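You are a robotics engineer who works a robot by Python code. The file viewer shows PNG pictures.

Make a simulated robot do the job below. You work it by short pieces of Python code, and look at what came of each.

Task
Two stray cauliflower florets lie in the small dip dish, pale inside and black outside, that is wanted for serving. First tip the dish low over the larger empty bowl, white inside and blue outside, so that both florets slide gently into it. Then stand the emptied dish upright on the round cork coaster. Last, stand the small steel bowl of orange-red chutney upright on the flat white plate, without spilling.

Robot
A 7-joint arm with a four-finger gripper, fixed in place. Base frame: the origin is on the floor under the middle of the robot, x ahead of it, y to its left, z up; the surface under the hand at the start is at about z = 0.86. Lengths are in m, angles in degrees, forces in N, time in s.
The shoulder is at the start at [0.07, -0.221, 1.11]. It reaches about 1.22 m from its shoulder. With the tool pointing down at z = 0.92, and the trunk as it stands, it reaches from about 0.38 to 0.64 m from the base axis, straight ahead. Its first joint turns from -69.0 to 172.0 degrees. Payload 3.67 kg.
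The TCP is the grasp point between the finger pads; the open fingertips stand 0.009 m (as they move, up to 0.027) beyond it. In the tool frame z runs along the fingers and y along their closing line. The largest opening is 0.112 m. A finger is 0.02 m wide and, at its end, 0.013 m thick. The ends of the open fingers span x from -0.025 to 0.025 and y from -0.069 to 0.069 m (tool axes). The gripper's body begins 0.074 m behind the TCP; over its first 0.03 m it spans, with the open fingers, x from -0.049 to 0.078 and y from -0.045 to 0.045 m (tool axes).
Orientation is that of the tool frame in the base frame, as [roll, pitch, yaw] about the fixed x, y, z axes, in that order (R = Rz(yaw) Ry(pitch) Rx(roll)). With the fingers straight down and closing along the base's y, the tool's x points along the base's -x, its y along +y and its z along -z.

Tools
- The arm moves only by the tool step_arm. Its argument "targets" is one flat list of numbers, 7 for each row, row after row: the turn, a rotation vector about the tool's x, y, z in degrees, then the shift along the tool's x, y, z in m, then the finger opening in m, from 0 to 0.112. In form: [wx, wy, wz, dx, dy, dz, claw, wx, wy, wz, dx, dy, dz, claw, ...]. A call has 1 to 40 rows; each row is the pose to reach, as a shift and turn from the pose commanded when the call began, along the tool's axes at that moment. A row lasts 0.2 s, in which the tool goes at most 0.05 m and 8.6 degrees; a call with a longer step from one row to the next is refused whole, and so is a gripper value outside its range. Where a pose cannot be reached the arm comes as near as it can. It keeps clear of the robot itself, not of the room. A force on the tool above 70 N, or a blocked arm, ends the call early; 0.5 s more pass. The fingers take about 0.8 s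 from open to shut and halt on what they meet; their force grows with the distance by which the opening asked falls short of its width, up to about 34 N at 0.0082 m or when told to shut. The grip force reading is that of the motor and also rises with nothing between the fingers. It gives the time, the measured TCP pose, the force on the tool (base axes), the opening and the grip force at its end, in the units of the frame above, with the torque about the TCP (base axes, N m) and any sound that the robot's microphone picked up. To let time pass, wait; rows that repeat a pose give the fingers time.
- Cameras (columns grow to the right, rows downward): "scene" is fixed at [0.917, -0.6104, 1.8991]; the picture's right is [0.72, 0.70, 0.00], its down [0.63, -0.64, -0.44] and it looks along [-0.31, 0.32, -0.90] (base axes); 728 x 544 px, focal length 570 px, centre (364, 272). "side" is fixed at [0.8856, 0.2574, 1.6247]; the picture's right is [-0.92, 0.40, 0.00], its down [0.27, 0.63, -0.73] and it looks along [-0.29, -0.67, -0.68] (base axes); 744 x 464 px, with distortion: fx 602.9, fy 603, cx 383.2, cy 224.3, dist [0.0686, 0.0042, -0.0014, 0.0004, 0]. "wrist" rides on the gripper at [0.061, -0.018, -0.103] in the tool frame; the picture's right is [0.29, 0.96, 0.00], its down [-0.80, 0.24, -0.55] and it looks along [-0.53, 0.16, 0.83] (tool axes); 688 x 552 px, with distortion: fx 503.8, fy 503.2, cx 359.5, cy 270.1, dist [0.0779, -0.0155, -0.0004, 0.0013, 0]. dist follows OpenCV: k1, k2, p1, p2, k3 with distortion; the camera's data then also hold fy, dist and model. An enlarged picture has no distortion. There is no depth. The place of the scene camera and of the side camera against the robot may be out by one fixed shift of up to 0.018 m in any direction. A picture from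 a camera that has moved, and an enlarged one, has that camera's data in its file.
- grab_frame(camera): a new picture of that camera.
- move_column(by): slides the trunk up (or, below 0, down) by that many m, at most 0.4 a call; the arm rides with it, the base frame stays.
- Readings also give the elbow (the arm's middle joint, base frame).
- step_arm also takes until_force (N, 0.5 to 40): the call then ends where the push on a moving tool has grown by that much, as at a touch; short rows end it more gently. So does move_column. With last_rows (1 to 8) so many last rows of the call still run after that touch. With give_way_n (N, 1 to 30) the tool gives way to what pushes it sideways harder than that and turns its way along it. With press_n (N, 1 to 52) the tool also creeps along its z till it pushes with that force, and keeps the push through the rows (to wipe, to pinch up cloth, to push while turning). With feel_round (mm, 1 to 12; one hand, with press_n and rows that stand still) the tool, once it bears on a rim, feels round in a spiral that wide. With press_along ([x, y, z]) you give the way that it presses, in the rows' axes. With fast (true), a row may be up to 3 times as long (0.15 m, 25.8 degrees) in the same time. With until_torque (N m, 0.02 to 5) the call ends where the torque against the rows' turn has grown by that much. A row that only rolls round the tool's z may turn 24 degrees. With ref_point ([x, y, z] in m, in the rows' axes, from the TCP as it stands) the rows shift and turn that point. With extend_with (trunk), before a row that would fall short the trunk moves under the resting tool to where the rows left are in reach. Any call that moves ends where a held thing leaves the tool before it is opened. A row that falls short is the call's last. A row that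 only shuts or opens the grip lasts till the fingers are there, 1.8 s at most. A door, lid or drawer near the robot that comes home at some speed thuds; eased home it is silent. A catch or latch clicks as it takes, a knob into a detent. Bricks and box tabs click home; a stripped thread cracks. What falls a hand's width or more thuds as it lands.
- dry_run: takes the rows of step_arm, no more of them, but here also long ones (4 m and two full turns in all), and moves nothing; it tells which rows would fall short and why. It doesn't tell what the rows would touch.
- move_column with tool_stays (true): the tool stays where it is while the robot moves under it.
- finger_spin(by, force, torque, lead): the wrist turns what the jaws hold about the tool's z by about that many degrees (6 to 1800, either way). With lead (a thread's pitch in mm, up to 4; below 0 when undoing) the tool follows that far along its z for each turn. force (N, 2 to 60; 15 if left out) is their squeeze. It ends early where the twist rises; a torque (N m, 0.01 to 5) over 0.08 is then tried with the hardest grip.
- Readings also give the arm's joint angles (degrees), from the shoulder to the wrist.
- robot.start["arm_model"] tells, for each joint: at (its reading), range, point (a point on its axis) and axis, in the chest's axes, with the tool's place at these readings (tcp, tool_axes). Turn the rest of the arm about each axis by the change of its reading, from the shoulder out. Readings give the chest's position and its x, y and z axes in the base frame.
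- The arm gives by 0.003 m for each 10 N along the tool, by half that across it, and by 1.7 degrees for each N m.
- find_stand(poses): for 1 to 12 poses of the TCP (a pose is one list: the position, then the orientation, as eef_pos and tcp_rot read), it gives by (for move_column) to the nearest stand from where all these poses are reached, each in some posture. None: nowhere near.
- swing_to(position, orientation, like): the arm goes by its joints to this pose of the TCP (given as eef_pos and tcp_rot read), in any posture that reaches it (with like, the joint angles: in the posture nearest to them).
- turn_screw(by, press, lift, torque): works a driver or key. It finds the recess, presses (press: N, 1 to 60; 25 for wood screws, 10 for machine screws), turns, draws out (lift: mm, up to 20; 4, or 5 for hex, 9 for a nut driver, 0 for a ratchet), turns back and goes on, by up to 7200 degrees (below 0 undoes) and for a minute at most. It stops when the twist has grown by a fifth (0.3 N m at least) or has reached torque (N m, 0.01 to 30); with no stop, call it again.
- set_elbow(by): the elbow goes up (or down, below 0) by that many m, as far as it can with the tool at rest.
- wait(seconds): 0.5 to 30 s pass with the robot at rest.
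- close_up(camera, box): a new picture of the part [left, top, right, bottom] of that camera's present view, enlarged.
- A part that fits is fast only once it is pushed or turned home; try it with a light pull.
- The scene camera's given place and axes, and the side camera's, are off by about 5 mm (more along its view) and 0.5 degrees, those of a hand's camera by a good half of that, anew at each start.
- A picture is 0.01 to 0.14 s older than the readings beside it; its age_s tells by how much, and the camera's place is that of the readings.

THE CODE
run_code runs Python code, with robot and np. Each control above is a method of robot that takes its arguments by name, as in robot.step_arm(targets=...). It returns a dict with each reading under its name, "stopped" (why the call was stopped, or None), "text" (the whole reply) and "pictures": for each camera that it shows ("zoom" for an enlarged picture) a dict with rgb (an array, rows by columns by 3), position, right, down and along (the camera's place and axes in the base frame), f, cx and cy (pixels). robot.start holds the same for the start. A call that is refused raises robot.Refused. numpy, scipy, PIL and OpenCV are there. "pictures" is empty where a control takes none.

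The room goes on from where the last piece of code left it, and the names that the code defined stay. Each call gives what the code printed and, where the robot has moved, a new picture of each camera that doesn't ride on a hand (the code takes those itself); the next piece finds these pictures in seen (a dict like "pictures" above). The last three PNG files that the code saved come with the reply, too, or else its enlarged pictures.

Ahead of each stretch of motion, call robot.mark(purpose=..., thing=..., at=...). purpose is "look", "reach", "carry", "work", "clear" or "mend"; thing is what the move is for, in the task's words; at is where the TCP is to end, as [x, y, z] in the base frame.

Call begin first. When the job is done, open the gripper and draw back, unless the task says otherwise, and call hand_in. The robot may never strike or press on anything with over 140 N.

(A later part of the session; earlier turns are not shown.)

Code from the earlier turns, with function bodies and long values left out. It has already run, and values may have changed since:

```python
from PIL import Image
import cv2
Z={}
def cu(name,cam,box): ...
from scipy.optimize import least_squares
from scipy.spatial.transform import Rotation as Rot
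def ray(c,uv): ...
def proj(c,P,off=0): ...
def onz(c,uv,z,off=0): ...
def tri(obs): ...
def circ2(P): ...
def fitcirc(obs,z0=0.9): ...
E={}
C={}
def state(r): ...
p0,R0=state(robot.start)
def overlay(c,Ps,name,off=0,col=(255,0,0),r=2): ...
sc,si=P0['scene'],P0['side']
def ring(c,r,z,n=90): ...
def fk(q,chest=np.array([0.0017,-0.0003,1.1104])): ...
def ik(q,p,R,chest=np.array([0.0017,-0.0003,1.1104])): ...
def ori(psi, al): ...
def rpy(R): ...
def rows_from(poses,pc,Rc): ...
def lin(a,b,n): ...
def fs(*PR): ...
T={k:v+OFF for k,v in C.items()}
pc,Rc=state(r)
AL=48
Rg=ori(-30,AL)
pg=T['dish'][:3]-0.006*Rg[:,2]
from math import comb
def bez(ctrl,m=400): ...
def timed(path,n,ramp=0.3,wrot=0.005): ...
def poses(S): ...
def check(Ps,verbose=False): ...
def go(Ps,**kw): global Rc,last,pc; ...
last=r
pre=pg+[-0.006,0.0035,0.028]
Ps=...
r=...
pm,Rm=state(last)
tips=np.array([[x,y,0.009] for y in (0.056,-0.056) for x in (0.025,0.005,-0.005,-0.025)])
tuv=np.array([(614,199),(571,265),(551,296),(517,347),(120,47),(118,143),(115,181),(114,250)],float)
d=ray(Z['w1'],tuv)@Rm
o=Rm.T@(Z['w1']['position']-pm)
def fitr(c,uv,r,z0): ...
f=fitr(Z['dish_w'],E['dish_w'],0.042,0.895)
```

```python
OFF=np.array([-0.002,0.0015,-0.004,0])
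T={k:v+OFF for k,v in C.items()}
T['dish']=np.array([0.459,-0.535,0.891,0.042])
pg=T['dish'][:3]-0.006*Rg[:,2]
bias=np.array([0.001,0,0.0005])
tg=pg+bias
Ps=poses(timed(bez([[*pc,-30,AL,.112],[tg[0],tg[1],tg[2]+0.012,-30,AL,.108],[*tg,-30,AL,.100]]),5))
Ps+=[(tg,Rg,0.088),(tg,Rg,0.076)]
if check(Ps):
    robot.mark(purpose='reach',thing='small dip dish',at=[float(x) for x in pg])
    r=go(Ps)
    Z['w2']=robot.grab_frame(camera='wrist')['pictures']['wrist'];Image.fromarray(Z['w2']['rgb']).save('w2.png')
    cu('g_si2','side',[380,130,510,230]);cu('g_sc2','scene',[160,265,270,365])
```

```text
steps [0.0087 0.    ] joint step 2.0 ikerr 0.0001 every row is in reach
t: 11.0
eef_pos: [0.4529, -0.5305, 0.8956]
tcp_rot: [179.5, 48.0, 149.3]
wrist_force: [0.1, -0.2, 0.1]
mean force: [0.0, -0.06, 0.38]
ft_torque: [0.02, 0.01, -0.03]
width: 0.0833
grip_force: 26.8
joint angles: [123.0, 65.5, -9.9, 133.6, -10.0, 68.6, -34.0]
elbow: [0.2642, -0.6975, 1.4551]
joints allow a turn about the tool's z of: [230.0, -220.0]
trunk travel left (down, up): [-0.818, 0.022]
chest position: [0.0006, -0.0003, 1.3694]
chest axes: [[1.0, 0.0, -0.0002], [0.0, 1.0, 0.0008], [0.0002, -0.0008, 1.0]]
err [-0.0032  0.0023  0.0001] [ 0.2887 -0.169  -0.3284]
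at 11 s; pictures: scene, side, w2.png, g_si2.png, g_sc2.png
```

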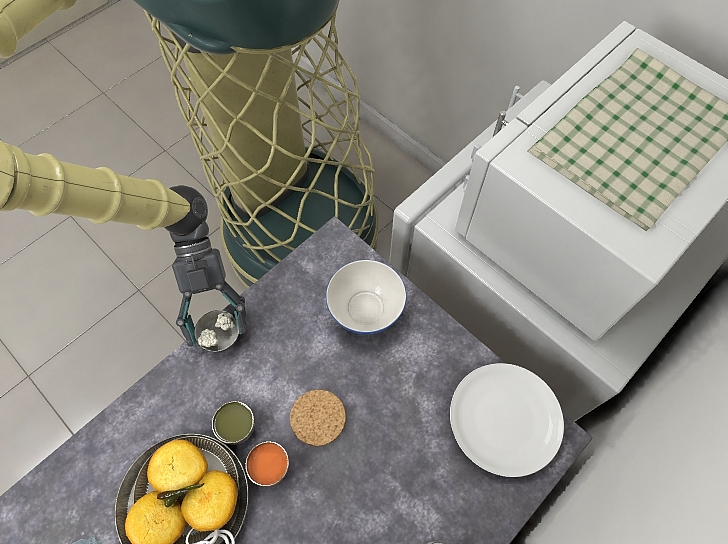

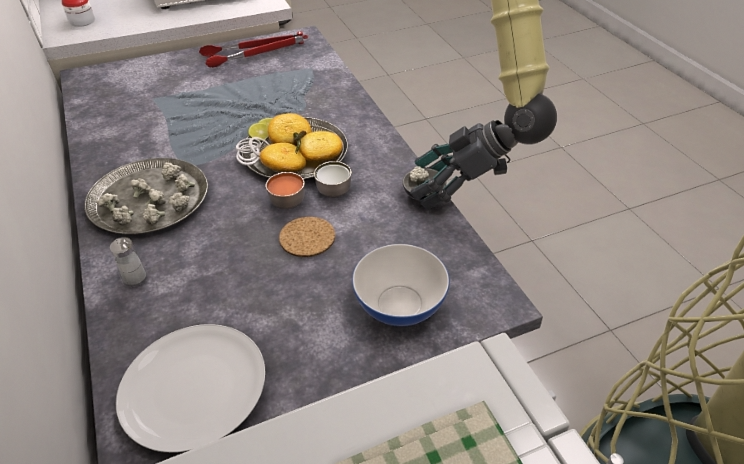

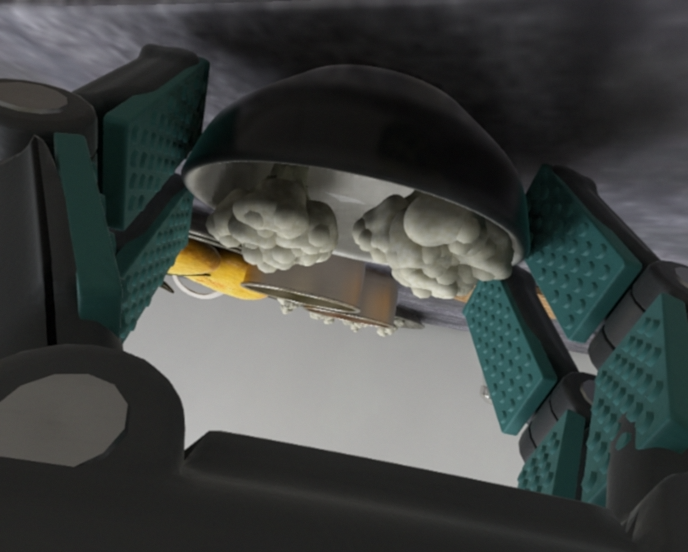

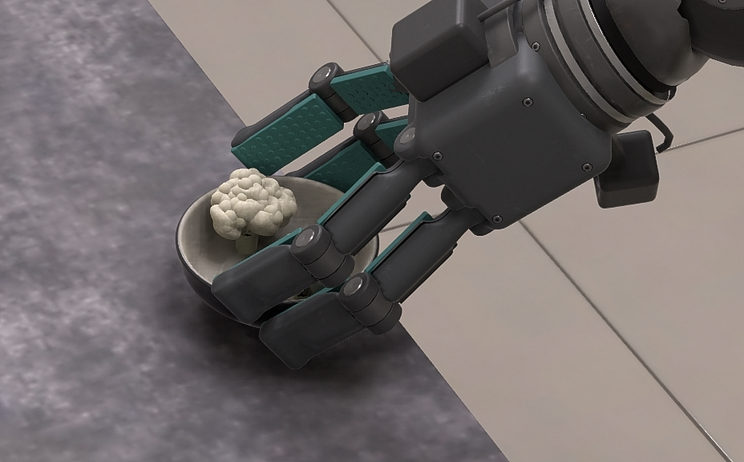

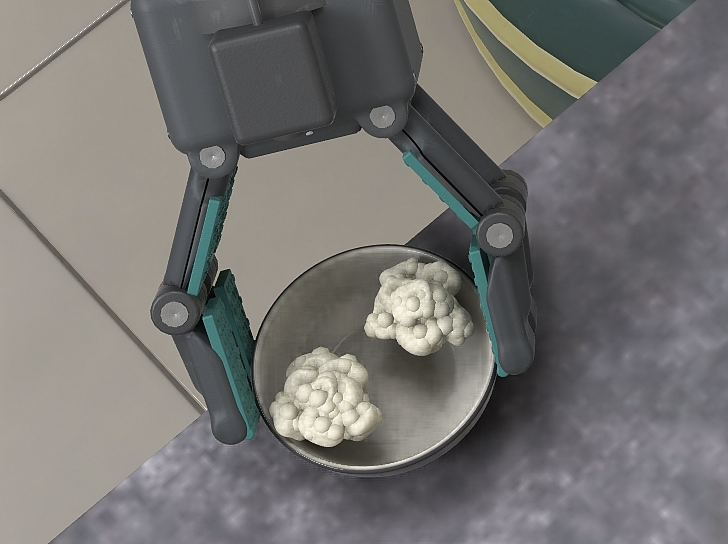

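```python
pG,RGm=state(last)
E['d2_sc']=[(253,365),(268,313),(315,265),(385,244),(440,257),(490,385),(455,438),(410,465),(365,472),(310,461),(268,420)]
print('scene now',circ2(onz(Z['g_sc2'],E['d2_sc'],C['dish'][2])),'before',circ2(onz(Z['dish_sc'],E['dish_sc'],C['dish'][2])))
dT=RGm.T@(T['dish'][:3]-pG);print('dish centre in tool',dT)
o=RGm.T@(Z['w2']['position']-pG)
for uv,y in [((543,166),.0417),((466,312),.0417),((207,59),-.0417)]:
    d=ray(Z['w2'],uv)[0]@RGm;print(o+d*(y-o[1])/d[1])
prof=[(0.042,0),(0.0412,0.005),(0.0395,0.01),(0.034,0.019),(0.025,0.026),(0.02,0.031)]
DW=np.vstack([ring(T['dish'],r,T['dish'][2]-h,48) for r,h in prof])
overlay(Z['w2'],DW,'o1.png',r=1)
DT=(DW-pG)@RGm
def boxpts(x,y,z,s=0.004):
    g=[np.linspace(a,b,max(2,int(abs(b-a)/s)+1)) for a,b in (x,y,z)]
    return np.array(np.meshgrid(*g)).reshape(3,-1).T
H=[]
for sg in (1,-1):
    H+=[boxpts((-.025,.025),(sg*.042,sg*.055),(-.025,.021)),boxpts((-.027,.027),(sg*.046,sg*.062),(-.034,-.018))]
    for t in np.linspace(0,1,10):
        yc=.054+(0.027-.054)*t;zc=-.026+(-.073+.026)*t
        H+=[boxpts((-.026,.026),(sg*(yc-.01),sg*(yc+.009)),(zc,zc))]
H+=[boxpts((-.03,.03),(-.045,.045),(-.135,-.074),.006),boxpts((-.051,-.03),(-.018,.018),(-.115,-.074))]
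HT=np.vstack(H)
overlay(Z['g_si2'],pG+np.vstack([boxpts((-.051,-.03),(-.018,.018),(-.115,-.074),1),boxpts((-.03,.03),(-.045,.045),(-.135,-.074),1)])@RGm.T,'o2.png',off=np.array([0,0.0015,-0.004]))
# bowl wall as an r-z polyline
bz=T['bowl'][2]
inner=np.array([(0,-.060),(.034,-.059),(.044,-.051),(.055,-.039),(.065,-.020),(.0705,0),(.0745,0),(.071,-.02),(.061,-.04),(.036,-.068)])
poly=np.vstack([np.linspace(a,b,25) for a,b in zip(inner[:-1],inner[1:])])
from scipy.spatial import cKDTree
kd=cKDTree(poly)
def clear(p,R,pts):
    W=p+pts@R.T;rz=np.c_[np.linalg.norm(W[:,:2]-T['bowl'][:2],axis=1),W[:,2]-bz]
    return kd.query(rz)[0].min()
u=lambda psi:np.array([np.cos(np.radians(psi)),np.sin(np.radians(psi)),0])
lipT=RGm.T@(T['dish'][:3]+0.042*u(-30.5)-pG)
ALL=np.vstack([DT,HT])
for th in (0,20,40,50,60,70,80,90,100,110,120,130):
    R=ori(-10,AL-th);row=[]
    for s in (-0.02,-0.01,0,0.01,0.02,0.03):
        z=0.07
        while z>-0.06:
            p=T['bowl'][:3]+s*u(-10)+[0,0,z-0.002]-R@lipT
            if clear(p,R,ALL)<0.007:break
            z-=0.002
        row.append(round(z*1000))
    print(th,row)
```

```text
scene now [ 0.462  -0.5358  0.0416  0.0004] before [ 0.4624 -0.5367  0.0418  0.0005]
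dish centre in tool [-0.0016 -0.0008  0.0087]
[0.0259 0.0417 0.0185]
[-0.0223  0.0417  0.0172]
[ 0.0282 -0.0417  0.0129]
0 [40, 40, 36, 36, 32, 22]
20 [24, 20, 18, 18, 16, 6]
40 [10, 2, -4, -4, -4, -14]
50 [2, -8, -12, -12, -14, -24]
60 [-6, -18, -20, -22, -28, -18]
70 [-18, -24, -28, -32, -28, -14]
80 [-26, -32, -38, -36, -22, -12]
90 [-32, -38, -36, -28, -16, -10]
100 [-30, -30, -26, -18, -10, -8]
110 [-22, -22, -18, -12, -6, -6]
120 [-12, -12, -10, -6, -4, -2]
130 [-2, -2, -2, -2, 0, 0]
at 11 s; pictures: o1.png, o2.png
```

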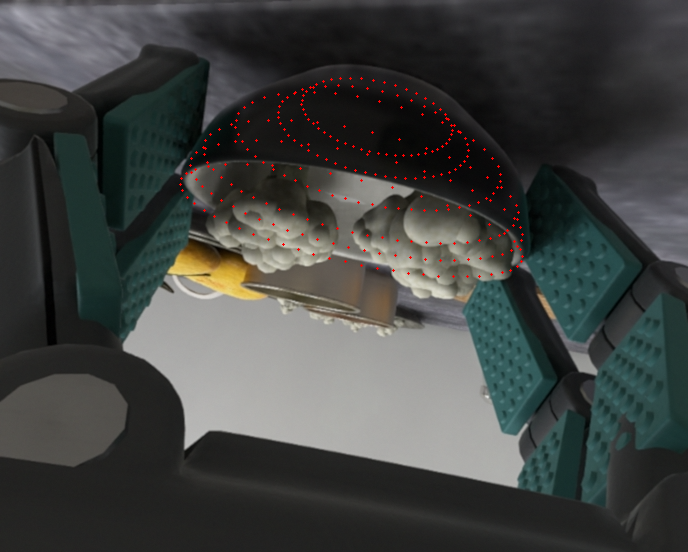

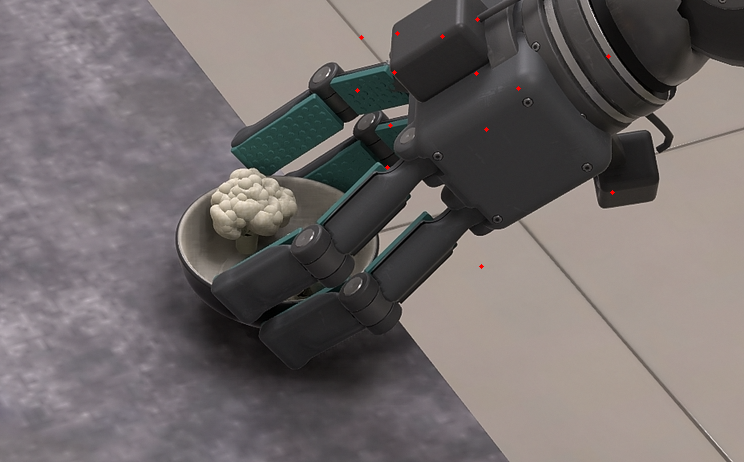

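```python
lipT=lipT+RGm.T@np.array([0,0,-0.0015]);DT=DT+RGm.T@np.array([0,0,-0.0015]);ALL=np.vstack([DT,HT])
PS=-10
def pourpose(th,s,h):
    R=ori(PS,AL-th);p=T['bowl'][:3]+s*u(PS)+[0,0,h]-R@lipT
    return [*p,PS,AL-th,0.076]
e0=pourpose(0,0.008,0.050)
path=bez([[*pc,-30,AL,.076],[pc[0]+0.003,pc[1],0.975,-30,AL,.076],[0.53,-0.47,0.995,-24,AL,.076],e0])
Ps=poses(timed(path,14,ramp=0.35))
print([round(clear(p,R,ALL),3) for p,R,_ in Ps])
CAM=boxpts((0.045,0.095),(-0.045,0.005),(-0.14,-0.09),0.006)
print([round(clear(p,R,CAM),3) for p,R,_ in Ps])
if check(Ps,True):
    robot.mark(purpose='carry',thing='small dip dish with two florets',at=[float(x) for x in e0[:3]])
    r=go(Ps)
    Z['w3']=robot.grab_frame(camera='wrist')['pictures']['wrist'];Image.fromarray(Z['w3']['rgb']).save('w3.png')
    cu('g_si3','side',[335,190,520,335]);cu('g_sc3','scene',[295,215,430,345])
```

```text
[np.float64(0.146), np.float64(0.145), np.float64(0.139), np.float64(0.123), np.float64(0.097), np.float64(0.071), np.float64(0.046), np.float64(0.028), np.float64(0.025), np.float64(0.022), np.float64(0.021), np.float64(0.023), np.float64(0.024), np.float64(0.023)]
[np.float64(0.227), np.float64(0.225), np.float64(0.22), np.float64(0.207), np.float64(0.191), np.float64(0.173), np.float64(0.156), np.float64(0.14), np.float64(0.127), np.float64(0.116), np.float64(0.109), np.float64(0.105), np.float64(0.104), np.float64(0.103)]
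[ 0.4564 -0.5327  0.9006] [124.  65. -11. 134. -10.  68. -34.] 0.0
[ 0.4585 -0.5313  0.9152] [127.  64. -13. 135.  -9.  67. -34.] 0.0
[ 0.4651 -0.525   0.9359] [131.  62. -15. 136.  -8.  67. -34.] 0.0
[ 0.4779 -0.5104  0.9558] [133.  59. -15. 138.  -6.  66. -34.] 0.0
[ 0.4937 -0.4888  0.9697] [133.  58. -12. 139.  -3.  66. -35.] 0.0
[ 0.5089 -0.4641  0.978 ] [131.  56.  -8. 140.  -1.  67. -37.] 0.0
[ 0.5229 -0.4379  0.9828] [128.  54.  -3. 140.   0.  67. -37.] 0.0
[ 0.5356 -0.4108  0.9853] [126.  51.   1. 140.   2.  68. -37.] 0.0
[ 0.547  -0.3831  0.9863] [123.  48.   4. 140.   3.  68. -38.] 0.0001
[ 0.5571 -0.3553  0.9861] [121.  46.   8. 140.   4.  69. -37.] 0.0
[ 0.5653 -0.3297  0.9853] [119.  43.  11. 140.   5.  70. -38.] 0.0
[ 0.5713 -0.3092  0.9843] [118.  41.  13. 139.   6.  70. -38.] 0.0
[ 0.5749 -0.296   0.9835] [117.  40.  14. 139.   7.  70. -38.] 0.0
[ 0.5761 -0.2914  0.9832] [116.  40.  15. 139.   7.  70. -38.] 0.0
steps [0.0302 2.2552] joint step 4.2 ikerr 0.0001 every row is in reach
t: 12.7
eef_pos: [0.5177, -0.4428, 0.9815]
tcp_rot: [179.9, 47.9, 157.0]
wrist_force: [1.1, 0.5, -0.1]
ft_torque: [0.01, -0.01, -0.04]
width: 0.0745
grip_force: 0.1
joint angles: [128.8, 54.1, -4.1, 140.1, 0.4, 67.5, -36.9]
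elbow: [0.3284, -0.6458, 1.5296]
joints allow a turn about the tool's z of: [240.0, -180.0]
trunk travel left (down, up): [-0.818, 0.022]
chest position: [0.0008, -0.0004, 1.3696]
chest axes: [[1.0, -0.0003, -0.0005], [0.0003, 1.0, 0.0001], [0.0005, -0.0001, 1.0]]
stopped in row 7: the held thing left the tool; the commanded pose is now the measured one
STOPPED stopped in row 7: the held thing left the tool; the commanded pose is now the measured one
at 13 s; pictures: scene, side, w3.png, g_si3.png, g_sc3.png
```

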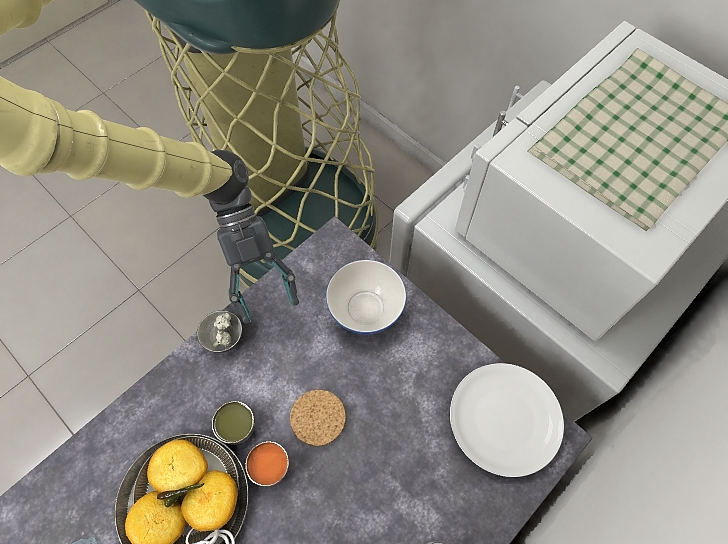

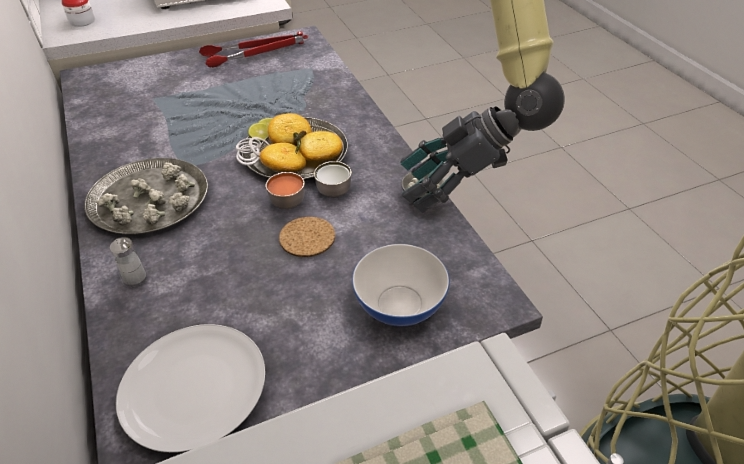

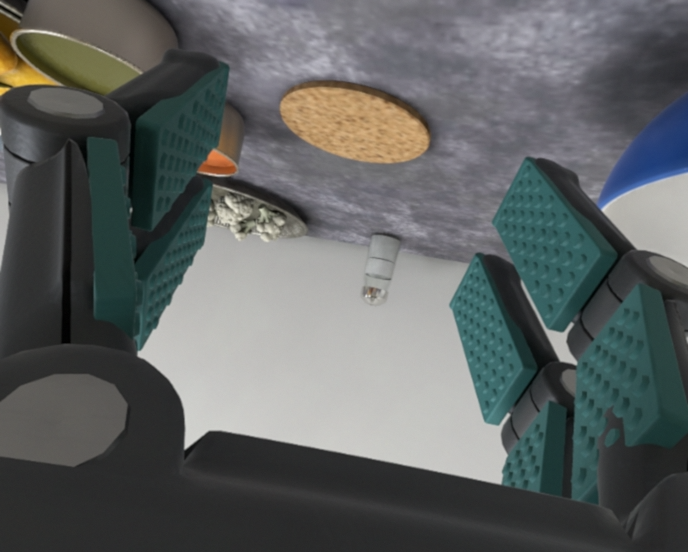

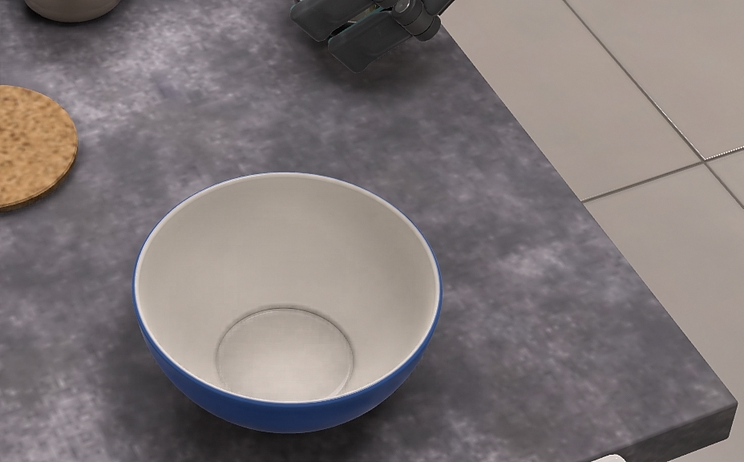

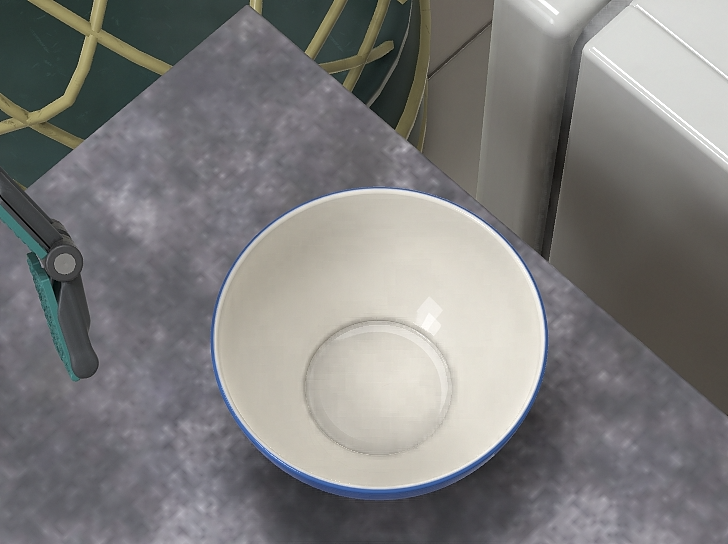

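```python
cu('d4_sc','scene',[180,295,260,365])
im=Image.fromarray(Z['w2']['rgb']).crop((100,30,300,330)).resize((600,900),Image.LANCZOS)
im2=Image.fromarray(Z['w2']['rgb']).crop((440,140,640,440)).resize((600,900),Image.LANCZOS)
o=Image.new('RGB',(1200,900));o.paste(im,(0,0));o.paste(im2,(600,0))
o=Image.fromarray((255*(np.array(o)/255.)**0.6).astype(np.uint8));o.save('o1.png')
o=Image.fromarray(Z['g_sc2']['rgb']).crop((130,160,560,490)).resize((1290,990),Image.LANCZOS);o.save('o2.png')
pm,Rm=state(last)
o=Rm.T@(Z['w3']['position']-pm)
for uv,y in [((527,157),.0372),((492,222),.0372),((476,254),.0372),((449,305),.0372),((226,63),-.0372),((220,147),-.0372),((212,184),-.0372),((205,243),-.0372)]:
    d=ray(Z['w3'],uv)[0]@Rm;print(o+d*(y-o[1])/d[1])
```

```text
[0.0256 0.0372 0.0223]
[0.0053 0.0372 0.0231]
[-0.0056  0.0372  0.0229]
[-0.026   0.0372  0.0236]
[ 0.0311 -0.0372  0.0032]
[ 0.0108 -0.0372  0.01  ]
[ 0.0028 -0.0372  0.0066]
[-0.0155 -0.0372  0.0091]
at 13 s; pictures: d4_sc.png, o1.png, o2.png
```

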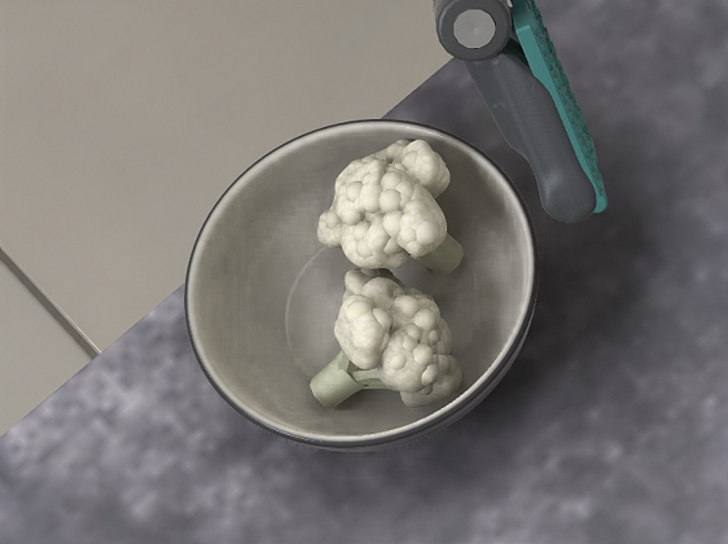

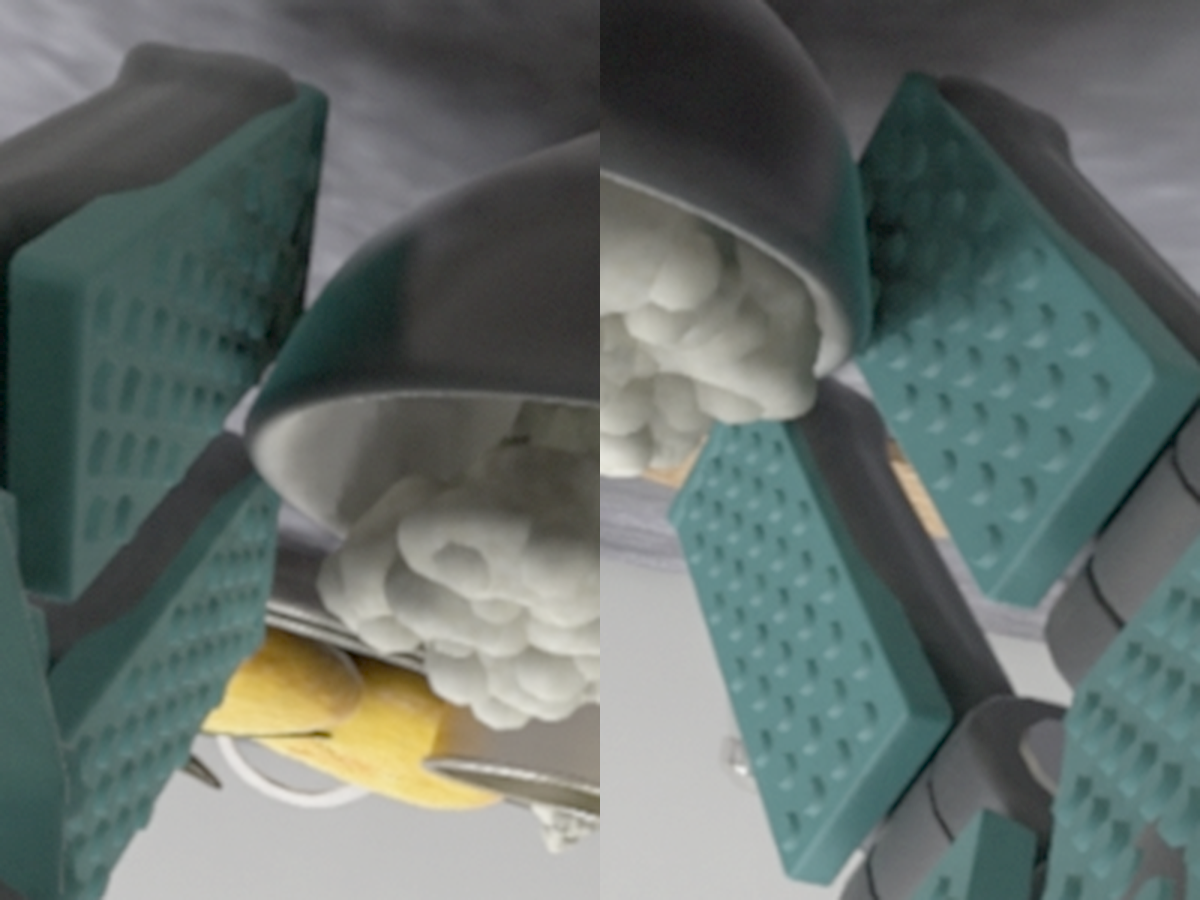

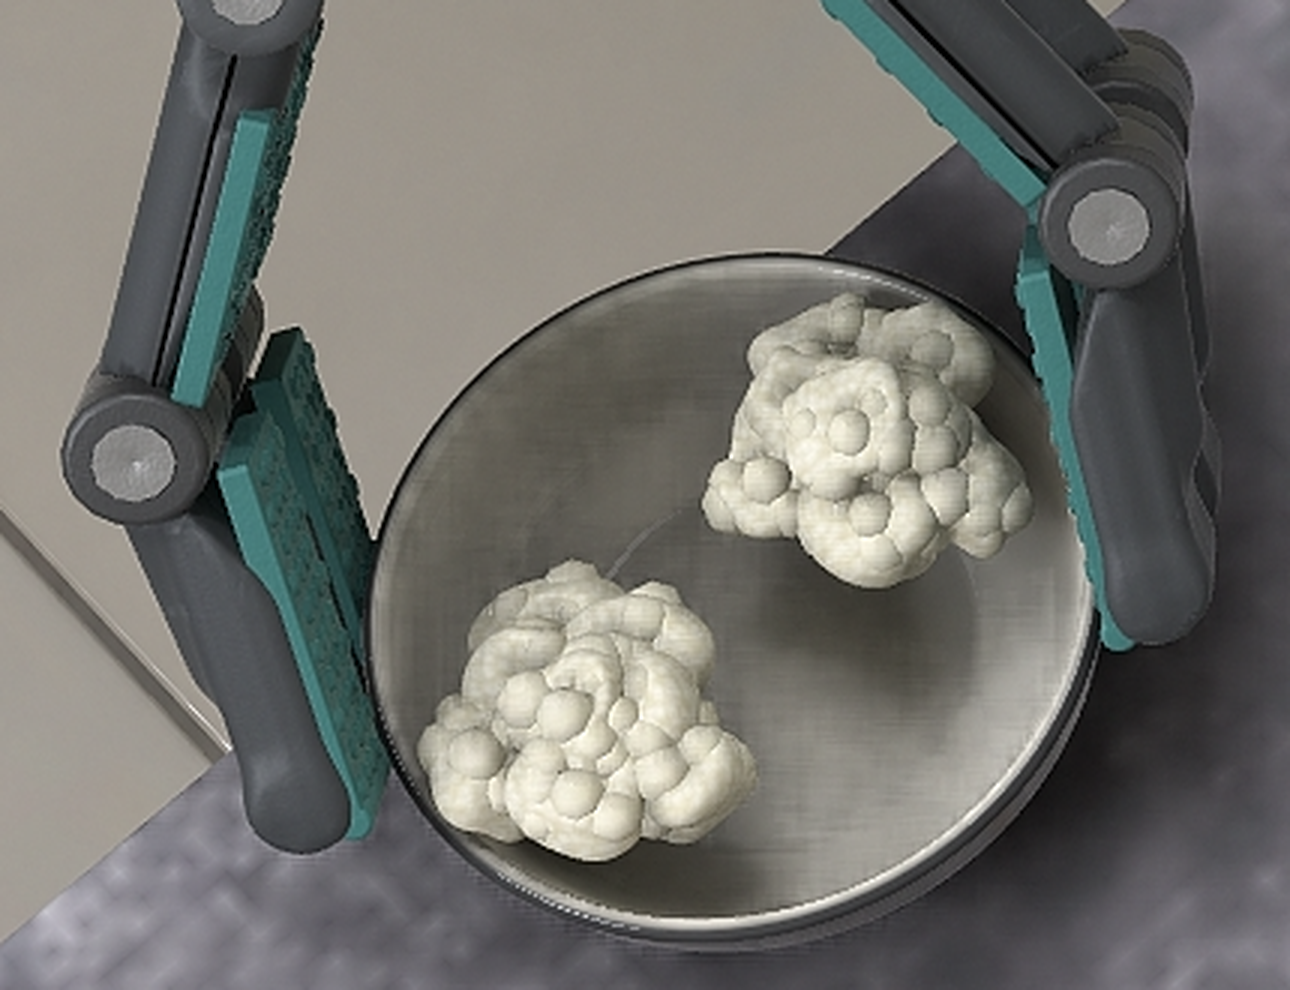

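```python
E['gr_w']=[(46,287),(60,309),(120,341),(200,368),(300,392),(400,405),(470,404),(493,385)]
E['ch_w']=[(261,416),(290,441),(350,466),(450,492),(540,502),(595,500),(609,488)]
E['co_w1']=[(45,235),(75,213),(140,202),(220,199),(320,204),(420,217),(520,238),(600,266),(620,380),(540,382),(440,375),(340,360),(240,337),(140,304),(75,270)]
E['d4_sc']=[(185,295),(197,238),(237,180),(302,135),(375,119),(442,132),(502,176),(536,258),(522,336),(472,402),(412,434),(342,446),(272,428),(212,377)]
Z['ch_w']=Z['gr_w']
Rm1=Rot.from_euler('xyz',[179.7,48.1,149.5],degrees=True).as_matrix();pm1=np.array([0.4447,-0.5299,0.9273])
pm3,Rm3=state(last)
ext=lambda w,e=0:0.027-0.0534+np.sqrt(0.0534**2-(0.040-(0.112-w)/2)**2)+e
Rwc=R0.T@np.c_[Z['w0']['right'],Z['w0']['down'],Z['w0']['along']]
def corr(c,x):
    c=dict(c);M=np.c_[c['right'],c['down'],c['along']]
    if np.allclose(c['position'],sc['position']): dp,dr=x[0:3]+x[18:21],x[3:6]
    elif np.allclose(c['position'],si['position']): dp,dr=x[6:9]+x[18:21],x[9:12]
    else:
        Rt=M@Rwc.T;dp,dr=Rt@x[12:15],Rt@x[15:18]
    M=Rot.from_rotvec(dr).as_matrix()@M
    c['position']=c['position']+dp;c['right'],c['down'],c['along']=M.T
    return c
FO=[] # cam, pose, width, (x,side), uv
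for (x,y,_),uv in zip(tips,tuv): FO.append((Z['w1'],pm1,Rm1,.112,x,np.sign(y),uv))
for (x,y,_),uv in zip(tips,[(527,157),(492,222),(476,254),(449,305),(228,65),(220,147),(212,184),(205,243)]): FO.append((Z['w3'],pm3,Rm3,.0745,x,np.sign(y),uv))
FO+=[(Z['grip_si'],p0,R0,.112,-.025,-1,(201,209)),(Z['grip_si'],p0,R0,.112,-.005,-1,(265,198)),(Z['grip_si'],p0,R0,.112,.005,-1,(297,190)),
(Z['grip_sc'],p0,R0,.112,-.025,1,(553,302)),(Z['grip_sc'],p0,R0,.112,-.005,1,(515,269)),(Z['grip_sc'],p0,R0,.112,-.025,-1,(323,497)),
(Z['g_si'],pm1,Rm1,.112,-.025,-1,(256,169)),(Z['g_si'],pm1,Rm1,.112,-.005,-1,(277,191)),(Z['g_si'],pm1,Rm1,.112,.005,-1,(288,201)),(Z['g_si'],pm1,Rm1,.112,.025,-1,(309,223)),
(Z['g_sc'],pm1,Rm1,.112,-.025,-1,(222,402)),(Z['g_sc'],pm1,Rm1,.112,.025,-1,(236,361)),(Z['g_sc'],pm1,Rm1,.112,-.025,1,(494,336))]
CO={'dish':['dish_sc','dish_si','dish_w'],'ch':['ch_sc','ch_si','ch_w'],'gr':['gr_sc','gr_si','gr_w'],'bowl':['bowl_sc','bowl_si','bowl_w'],'co':['co_sc','co_si','co_w','co_w1'],'pl':['pl_sc','pl_si','pl_w']}
TH={'dish':0.0012,'ch':0.001,'gr':0.001,'bowl':0.0015,'co':0.0003,'pl':0.001}
def sil(c,uv,k,t):
    P=ring(k,k[3]-t,k[2]-t,720);q=proj(c,P);uv=np.array(uv,float)
    i=np.linalg.norm(uv[:,None]-q[None],axis=2).argmin(1)
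    tg=q[(i+1)%720]-q[i-1];n=np.c_[tg[:,1],-tg[:,0]];n/=np.linalg.norm(n,axis=1,keepdims=True)
    n*=np.sign((n*(q[i]-q.mean(0))).sum(1))[:,None]
    return ((uv-q[i])*n).sum(1)*((P[i]-c['position'])@c['along'])/c['f']-t
def res(x):
    r=[x[0:3]/.005,x[3:6]/.009,x[6:9]/.005,x[9:12]/.009,x[12:15]/.003,x[15:18]/.005,x[18:21]/.01,x[21:23]/.001]
    for c,p,R,w,xx,sg,uv in FO:
        cc=corr(c,x);P=p+R@np.array([xx,sg*(w/2+x[22]),ext(w,x[21])])
        r.append((proj(cc,P)[0]-uv)*((P-cc['position'])@cc['along'])/cc['f']/.0007)
    for j,(k,vs) in enumerate(CO.items()):
        for v in vs: r.append(sil(corr(Z[v],x),E[v],x[23+4*j:27+4*j],TH[k])/.001)
    return np.concatenate(r)
x0=np.r_[np.zeros(23),np.concatenate([T[k] for k in CO])]
S=least_squares(res,x0,x_scale=0.001,diff_step=None);X=S.x
print(np.std(S.fun));print(X[:21].reshape(-1,3),X[21:23])
TB={k:X[23+4*j:27+4*j] for j,k in enumerate(CO)}
for k in TB:print(k,TB[k])
d4=least_squares(lambda y:sil(corr(Z['d4_sc'],X),E['d4_sc'],np.r_[y,TB['dish'][2:]],.0012),TB['dish'][:2]);print('dish now',d4.x,np.std(d4.fun))
# counter height by plane sweep on its speckle
from scipy.ndimage import map_coordinates,gaussian_filter
def patch(c,xr,yr,z):
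    gx,gy=np.meshgrid(np.arange(*xr,0.001),np.arange(*yr,0.001));uv=proj(c,np.c_[gx.ravel(),gy.ravel(),np.full(gx.size,z)])
    a=map_coordinates(c['rgb'].mean(2),[uv[:,1],uv[:,0]],order=1).reshape(gx.shape);a=gaussian_filter(a,1.5)-gaussian_filter(a,8)
    return (a-a.mean())/a.std()
zs=np.arange(0.848,0.872,0.0005)
for a,b,xr,yr in [(sc,si,(0.44,0.53),(-0.47,-0.36)),(sc,si,(0.43,0.52),(-0.70,-0.62)),(sc,si,(0.53,0.63),(-0.56,-0.46)),(Z['w0'],si,(0.76,0.88),(-0.52,-0.40)),(Z['w3'],sc,(0.62,0.70),(-0.455,-0.42))]:
    ca,cb=corr(a,X),corr(b,X);n=[(patch(ca,xr,yr,z)*patch(cb,xr,yr,z)).mean() for z in zs];print(zs[np.argmax(n)],max(n))
```

```text
0.47843345231730194
[[ 0.0018 -0.0012 -0.0038]
 [ 0.0092  0.0061  0.0046]
 [-0.0011  0.0002  0.0021]
 [ 0.0022 -0.0031 -0.003 ]
 [-0.001   0.0021  0.0031]
 [ 0.0025 -0.008  -0.0017]
 [ 0.003  -0.0039 -0.0066]] [-0.0005  0.0002]
dish [ 0.4615 -0.5348  0.8917  0.0417]
ch [ 0.7086 -0.625   0.8995  0.0356]
gr [ 0.615  -0.6212  0.8991  0.0357]
bowl [ 0.6196 -0.2997  0.929   0.0742]
co [ 0.7059 -0.5098  0.8661  0.0496]
pl [ 0.9461 -0.2795  0.8806  0.0992]
dish now [ 0.4652 -0.5311] 0.0004832128911017063
0.8624999999999984 0.4002787654600461
0.8619999999999984 0.8122406188046506
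0.8619999999999984 0.834262817441953
0.8604999999999986 0.9322233841036326
0.8609999999999985 0.9873564288040679
at 13 s; pictures: none, as the robot has not moved
```

```python
T={k:v.copy() for k,v in TB.items()}
T['dish'][:2]=d4.x
AL=35;Rg=ori(-30,AL)
rc=T['dish'][:3]-[0,0,0.0017]
pg=rc-0.0045*Rg[:,2]
path=bez([[*pc,-23,48,.076],[pg[0]+0.005,pg[1]+0.005,0.985,-29,38,.135],[pg[0],pg[1],0.96,-30,AL,.112],[*pg,-30,AL,.100]])
Ps=poses(timed(path,11,ramp=0.35))
print([round(p[2],3) for p in Ps])
if check(Ps,True):
    robot.mark(purpose='mend',thing='small dip dish',at=[float(x) for x in pg])
    r=go(Ps)
    Z['w4']=robot.grab_frame(camera='wrist')['pictures']['wrist']
    overlay(corr(Z['w4'],X),ring(T['dish'],0.0415,T['dish'][2]-0.001),'w4.png',r=1)
    cu('g_si4','side',[380,130,510,230]);cu('g_sc4','scene',[160,265,270,365])
    pm,Rm=state(r);print('rim centre in tool',Rm.T@(rc-pm))
```

```text
[0.078, 0.085, 0.094, 0.103, 0.111, 0.112, 0.112, 0.108, 0.104, 0.101, 0.1]
[ 0.5157 -0.4461  0.9816] [129.  54.  -5. 140.   1.  67. -37.] 0.0
[ 0.51   -0.4555  0.9818] [131.  55.  -7. 140.   1.  65. -37.] 0.0
[ 0.5016 -0.4693  0.9815] [134.  55. -10. 140.   2.  63. -37.] 0.0
[ 0.4919 -0.485   0.9798] [137.  55. -14. 140.   3.  60. -37.] 0.0
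[ 0.4823 -0.5005  0.9756] [139.  55. -17. 139.   3.  56. -36.] 0.0
[ 0.4734 -0.5144  0.9667] [140.  55. -19. 138.   4.  53. -36.] 0.0
[ 0.467  -0.5243  0.9506] [139.  56. -20. 136.   4.  51. -36.] 0.0
[ 0.464  -0.5286  0.9299] [136.  57. -18. 135.   4.  51. -36.] 0.0
[ 0.4632 -0.5297  0.911 ] [133.  59. -16. 133.   4.  52. -37.] 0.0
[ 0.463  -0.5299  0.8982] [131.  60. -14. 132.   3.  52. -37.] 0.0
[ 0.463  -0.5299  0.8937] [130.  60. -13. 132.   3.  52. -37.] 0.0001
steps [0.0214 2.5077] joint step 3.7 ikerr 0.0001 every row is in reach
t: 15.2
eef_pos: [0.4623, -0.5308, 0.8934]
tcp_rot: [179.8, 35.0, 150.3]
wrist_force: [-0.4, 0.2, -0.5]
ft_torque: [0.01, -0.02, -0.02]
width: 0.101
grip_force: 0.0
joint angles: [129.7, 60.0, -13.5, 131.8, 2.4, 52.0, -36.6]
elbow: [0.2857, -0.6758, 1.5066]
joints allow a turn about the tool's z of: [240.0, -230.0]
trunk travel left (down, up): [-0.818, 0.022]
chest position: [0.0002, -0.0011, 1.3708]
chest axes: [[1.0, -0.0001, -0.0003], [0.0001, 1.0, 0.0008], [0.0003, -0.0008, 1.0]]
err [-0.0007 -0.0009 -0.0003] [ 0.1421 -0.0815  0.4147]
rim centre in tool [-0.0003  0.0011  0.0044]
at 15 s; pictures: scene, side, w4.png, g_si4.png, g_sc4.png
```

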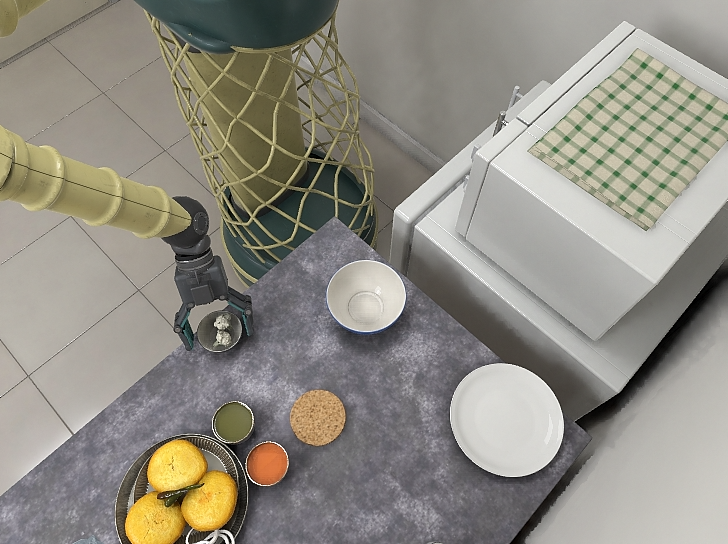

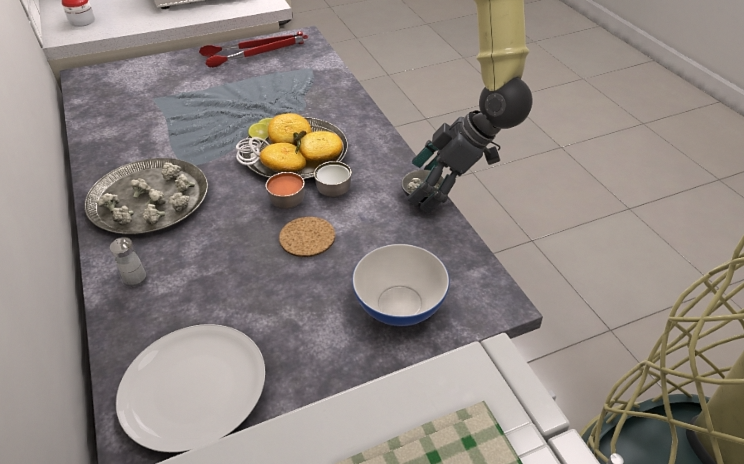

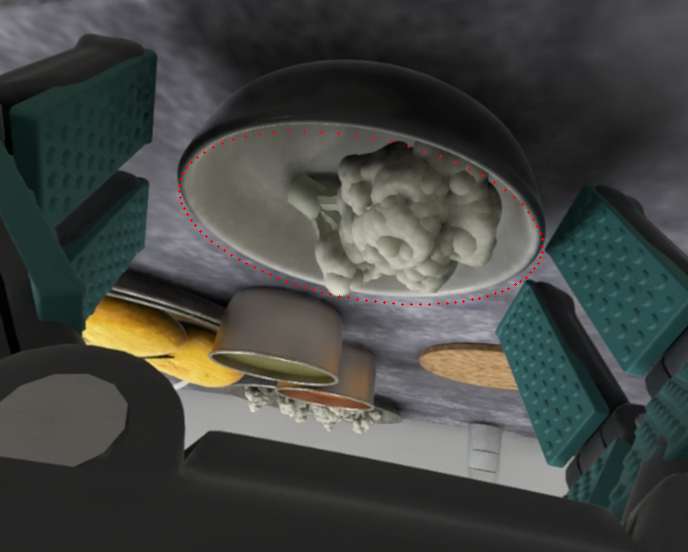

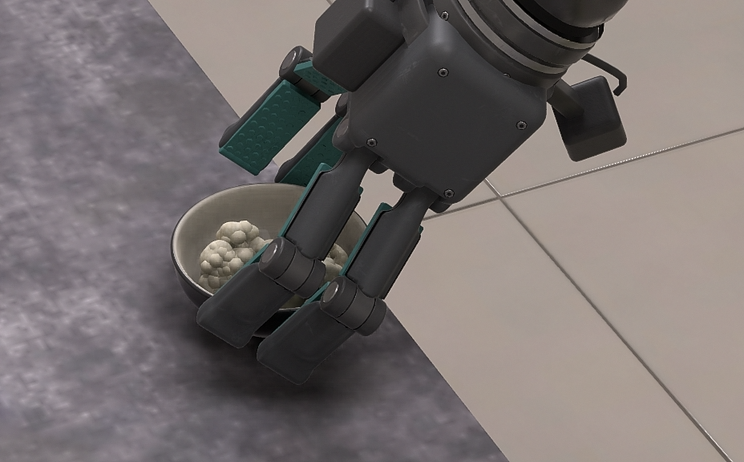

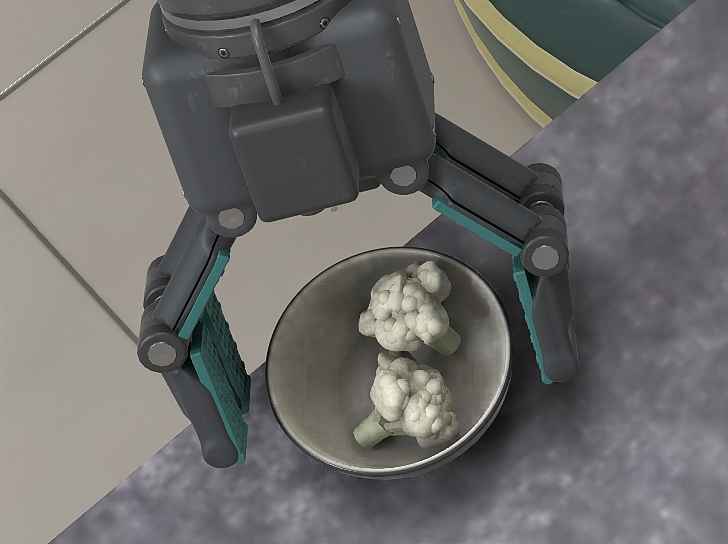

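```python
r=go([(pc,Rc,0.089),(pc,Rc,0.075)])
pG,RGm=state(r)
Z['w5']=robot.grab_frame(camera='wrist')['pictures']['wrist'];Image.fromarray(Z['w5']['rgb']).save('w5.png')
if 0.079<r['width']<0.086 and not r['stopped']:
    robot.mark(purpose='carry',thing='small dip dish with two florets',at=[float(x) for x in pc+[0,0,0.01]])
    r=go([(pc+[0,0,dz],Rc,0.075) for dz in (0.002,0.007,0.010)])
    Z['w6']=robot.grab_frame(camera='wrist')['pictures']['wrist'];Image.fromarray(Z['w6']['rgb']).save('w6.png')
cu('g_si5','side',[380,130,510,230]);
```

```text
t: 16.4
eef_pos: [0.4622, -0.5307, 0.8935]
tcp_rot: [179.8, 34.8, 150.1]
wrist_force: [0.0, 0.4, -0.1]
mean force: [0.09, -0.08, -0.05]
ft_torque: [0.01, -0.01, 0.0]
width: 0.0837
grip_force: 29.7
joint angles: [129.9, 60.0, -13.7, 131.8, 2.4, 51.7, -36.5]
elbow: [0.2856, -0.6771, 1.5052]
joints allow a turn about the tool's z of: [240.0, -230.0]
trunk travel left (down, up): [-0.818, 0.022]
chest position: [0.0001, -0.0009, 1.3708]
chest axes: [[1.0, 0.0, -0.0002], [0.0, 1.0, 0.0007], [0.0002, -0.0007, 1.0]]
err [-0.0008 -0.0008 -0.0002] [0.242  0.0914 0.2144]
t: 17.4
eef_pos: [0.4605, -0.5323, 0.9048]
tcp_rot: [179.8, 34.8, 150.1]
wrist_force: [0.2, -0.5, -0.6]
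ft_torque: [0.0, 0.01, 0.02]
width: 0.0837
grip_force: 30.5
joint angles: [132.2, 59.2, -15.6, 132.6, 2.6, 51.2, -36.1]
elbow: [0.2842, -0.6727, 1.5193]
joints allow a turn about the tool's z of: [240.0, -230.0]
trunk travel left (down, up): [-0.818, 0.022]
chest position: [0.0002, -0.0011, 1.3708]
chest axes: [[1.0, 0.0, -0.0003], [0.0, 1.0, 0.0009], [0.0003, -0.0009, 1.0]]
err [-0.0025 -0.0024  0.0011] [0.242  0.0914 0.2144]
at 17 s; pictures: scene, side, w5.png, w6.png, g_si5.png
```

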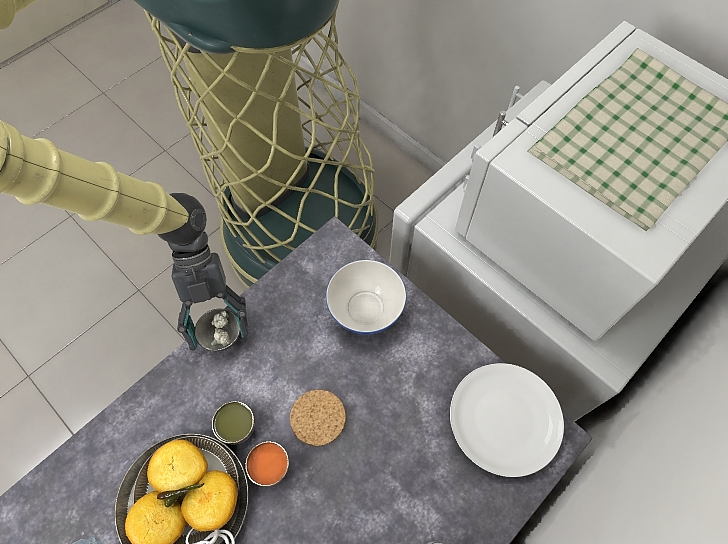

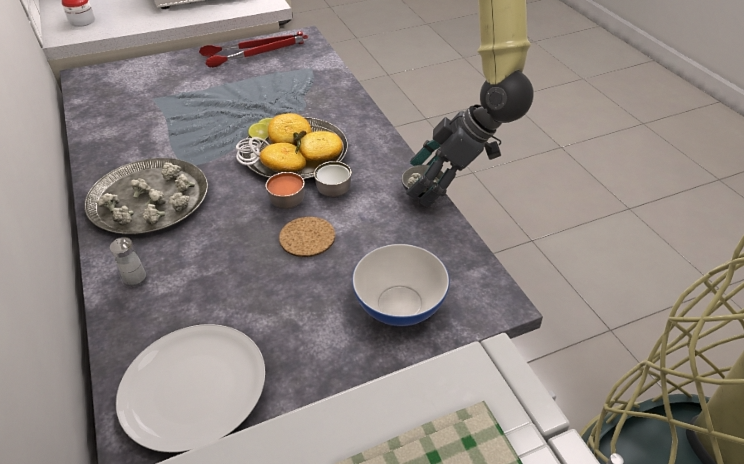

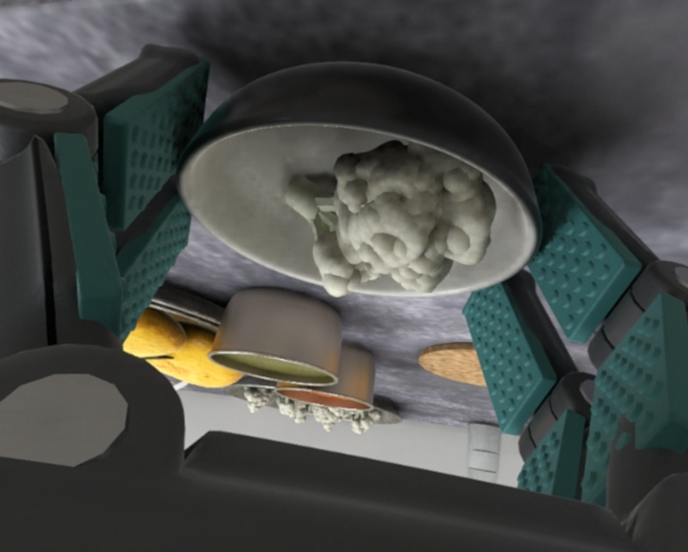

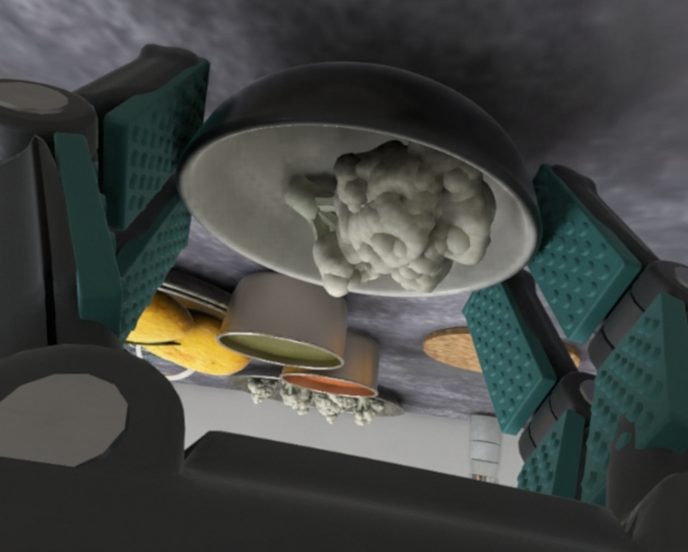

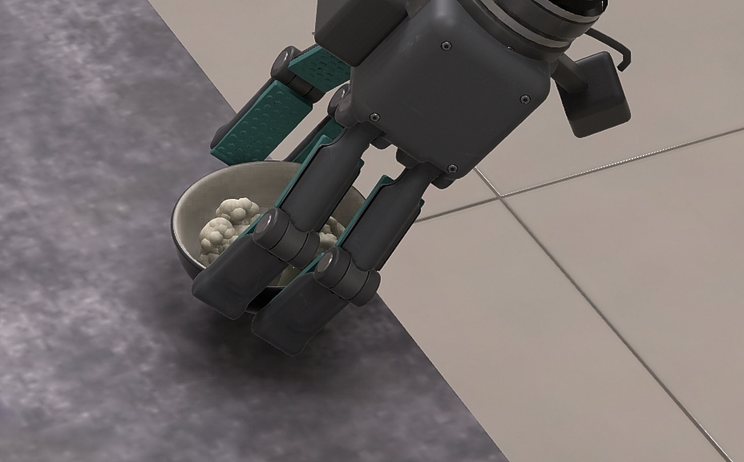

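```python
def slip(a,b,boxes=((230,110,330,140),(185,150,260,230),(440,130,530,240))):
    out=[]
    for l,t,rr,bb in boxes:
        A=cv2.cvtColor(a['rgb'],cv2.COLOR_RGB2GRAY);B=cv2.cvtColor(b['rgb'],cv2.COLOR_RGB2GRAY)
        m=cv2.matchTemplate(B[t-20:bb+20,l-20:rr+20],A[t:bb,l:rr],cv2.TM_CCOEFF_NORMED);_,v,_,loc=cv2.minMaxLoc(m);out.append((loc[0]-20,loc[1]-20,round(v,2)))
    return out
print(slip(Z['w5'],Z['w6']))
dc=T['dish'].copy();dc[:3]+=RGm@np.array([0.001,-0.001,0])
DW=np.vstack([ring(dc,r,dc[2]-h,48) for r,h in prof]);DT=(DW-pG)@RGm
lipT=RGm.T@(dc[:3]+0.0415*u(-30)-pG);cenT=RGm.T@(dc[:3]-pG)
pm,Rm=np.array([0.4623,-0.5308,0.8934]),Rot.from_euler('xyz',[179.8,35,150.3],degrees=True).as_matrix()
p,e=tri([(corr(Z['g_sc4'],X),(354,200)),(corr(Z['g_si4'],X),(318,56))]);print('box corner',Rm.T@(p-pm),e)
H[-1]=boxpts((-.05,-.03),(-.017,.017),(-.118,-.080));H[-2]=boxpts((-.028,.028),(-.045,.045),(-.135,-.076),.006);HT=np.vstack(H)
overlay(corr(Z['g_si4'],X),pm+np.vstack([boxpts((-.05,-.028),(-.017,.017),(-.118,-.080),1),boxpts((-.028,.028),(-.045,.045),(-.135,-.076),1)])@Rm.T,'o2.png')
ALL=np.vstack([DT,HT]);bz=T['bowl'][2]
for th in (0,20,40,50,60,70,80,90,100,110,120):
    R=ori(-10,AL-th);row=[]
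    for s in (-0.03,-0.02,-0.01,0,0.01,0.02,0.03):
        z=0.07
        while z>-0.06:
            p=T['bowl'][:3]+s*u(-10)+[0,0,z-0.002]-R@lipT
            if clear(p,R,ALL)<0.007:break
            z-=0.002
        row.append(round(z*1000))
    print(th,row)
```

```text
[(0, 0, 1.0), (0, 0, 0.99), (0, 0, 0.99)]
box corner [-0.0504  0.0146 -0.0882] [np.float64(0.0017644406387784042), np.float64(0.0017644406387783925)]
0 [40, 40, 40, 38, 38, 32, 18]
20 [28, 24, 20, 18, 18, 18, 6]
40 [16, 10, 2, -2, -2, -4, -14]
50 [10, 2, -6, -10, -12, -14, -20]
60 [4, -6, -12, -18, -22, -28, -20]
70 [-2, -12, -20, -26, -32, -28, -16]
80 [-8, -18, -28, -30, -28, -22, -12]
90 [-10, -24, -26, -24, -24, -16, -10]
100 [-14, -22, -18, -18, -16, -12, -8]
110 [-6, -12, -10, -10, -10, -8, -4]
120 [14, -4, -4, -4, -4, -4, -2]
at 17 s; pictures: o2.png
```

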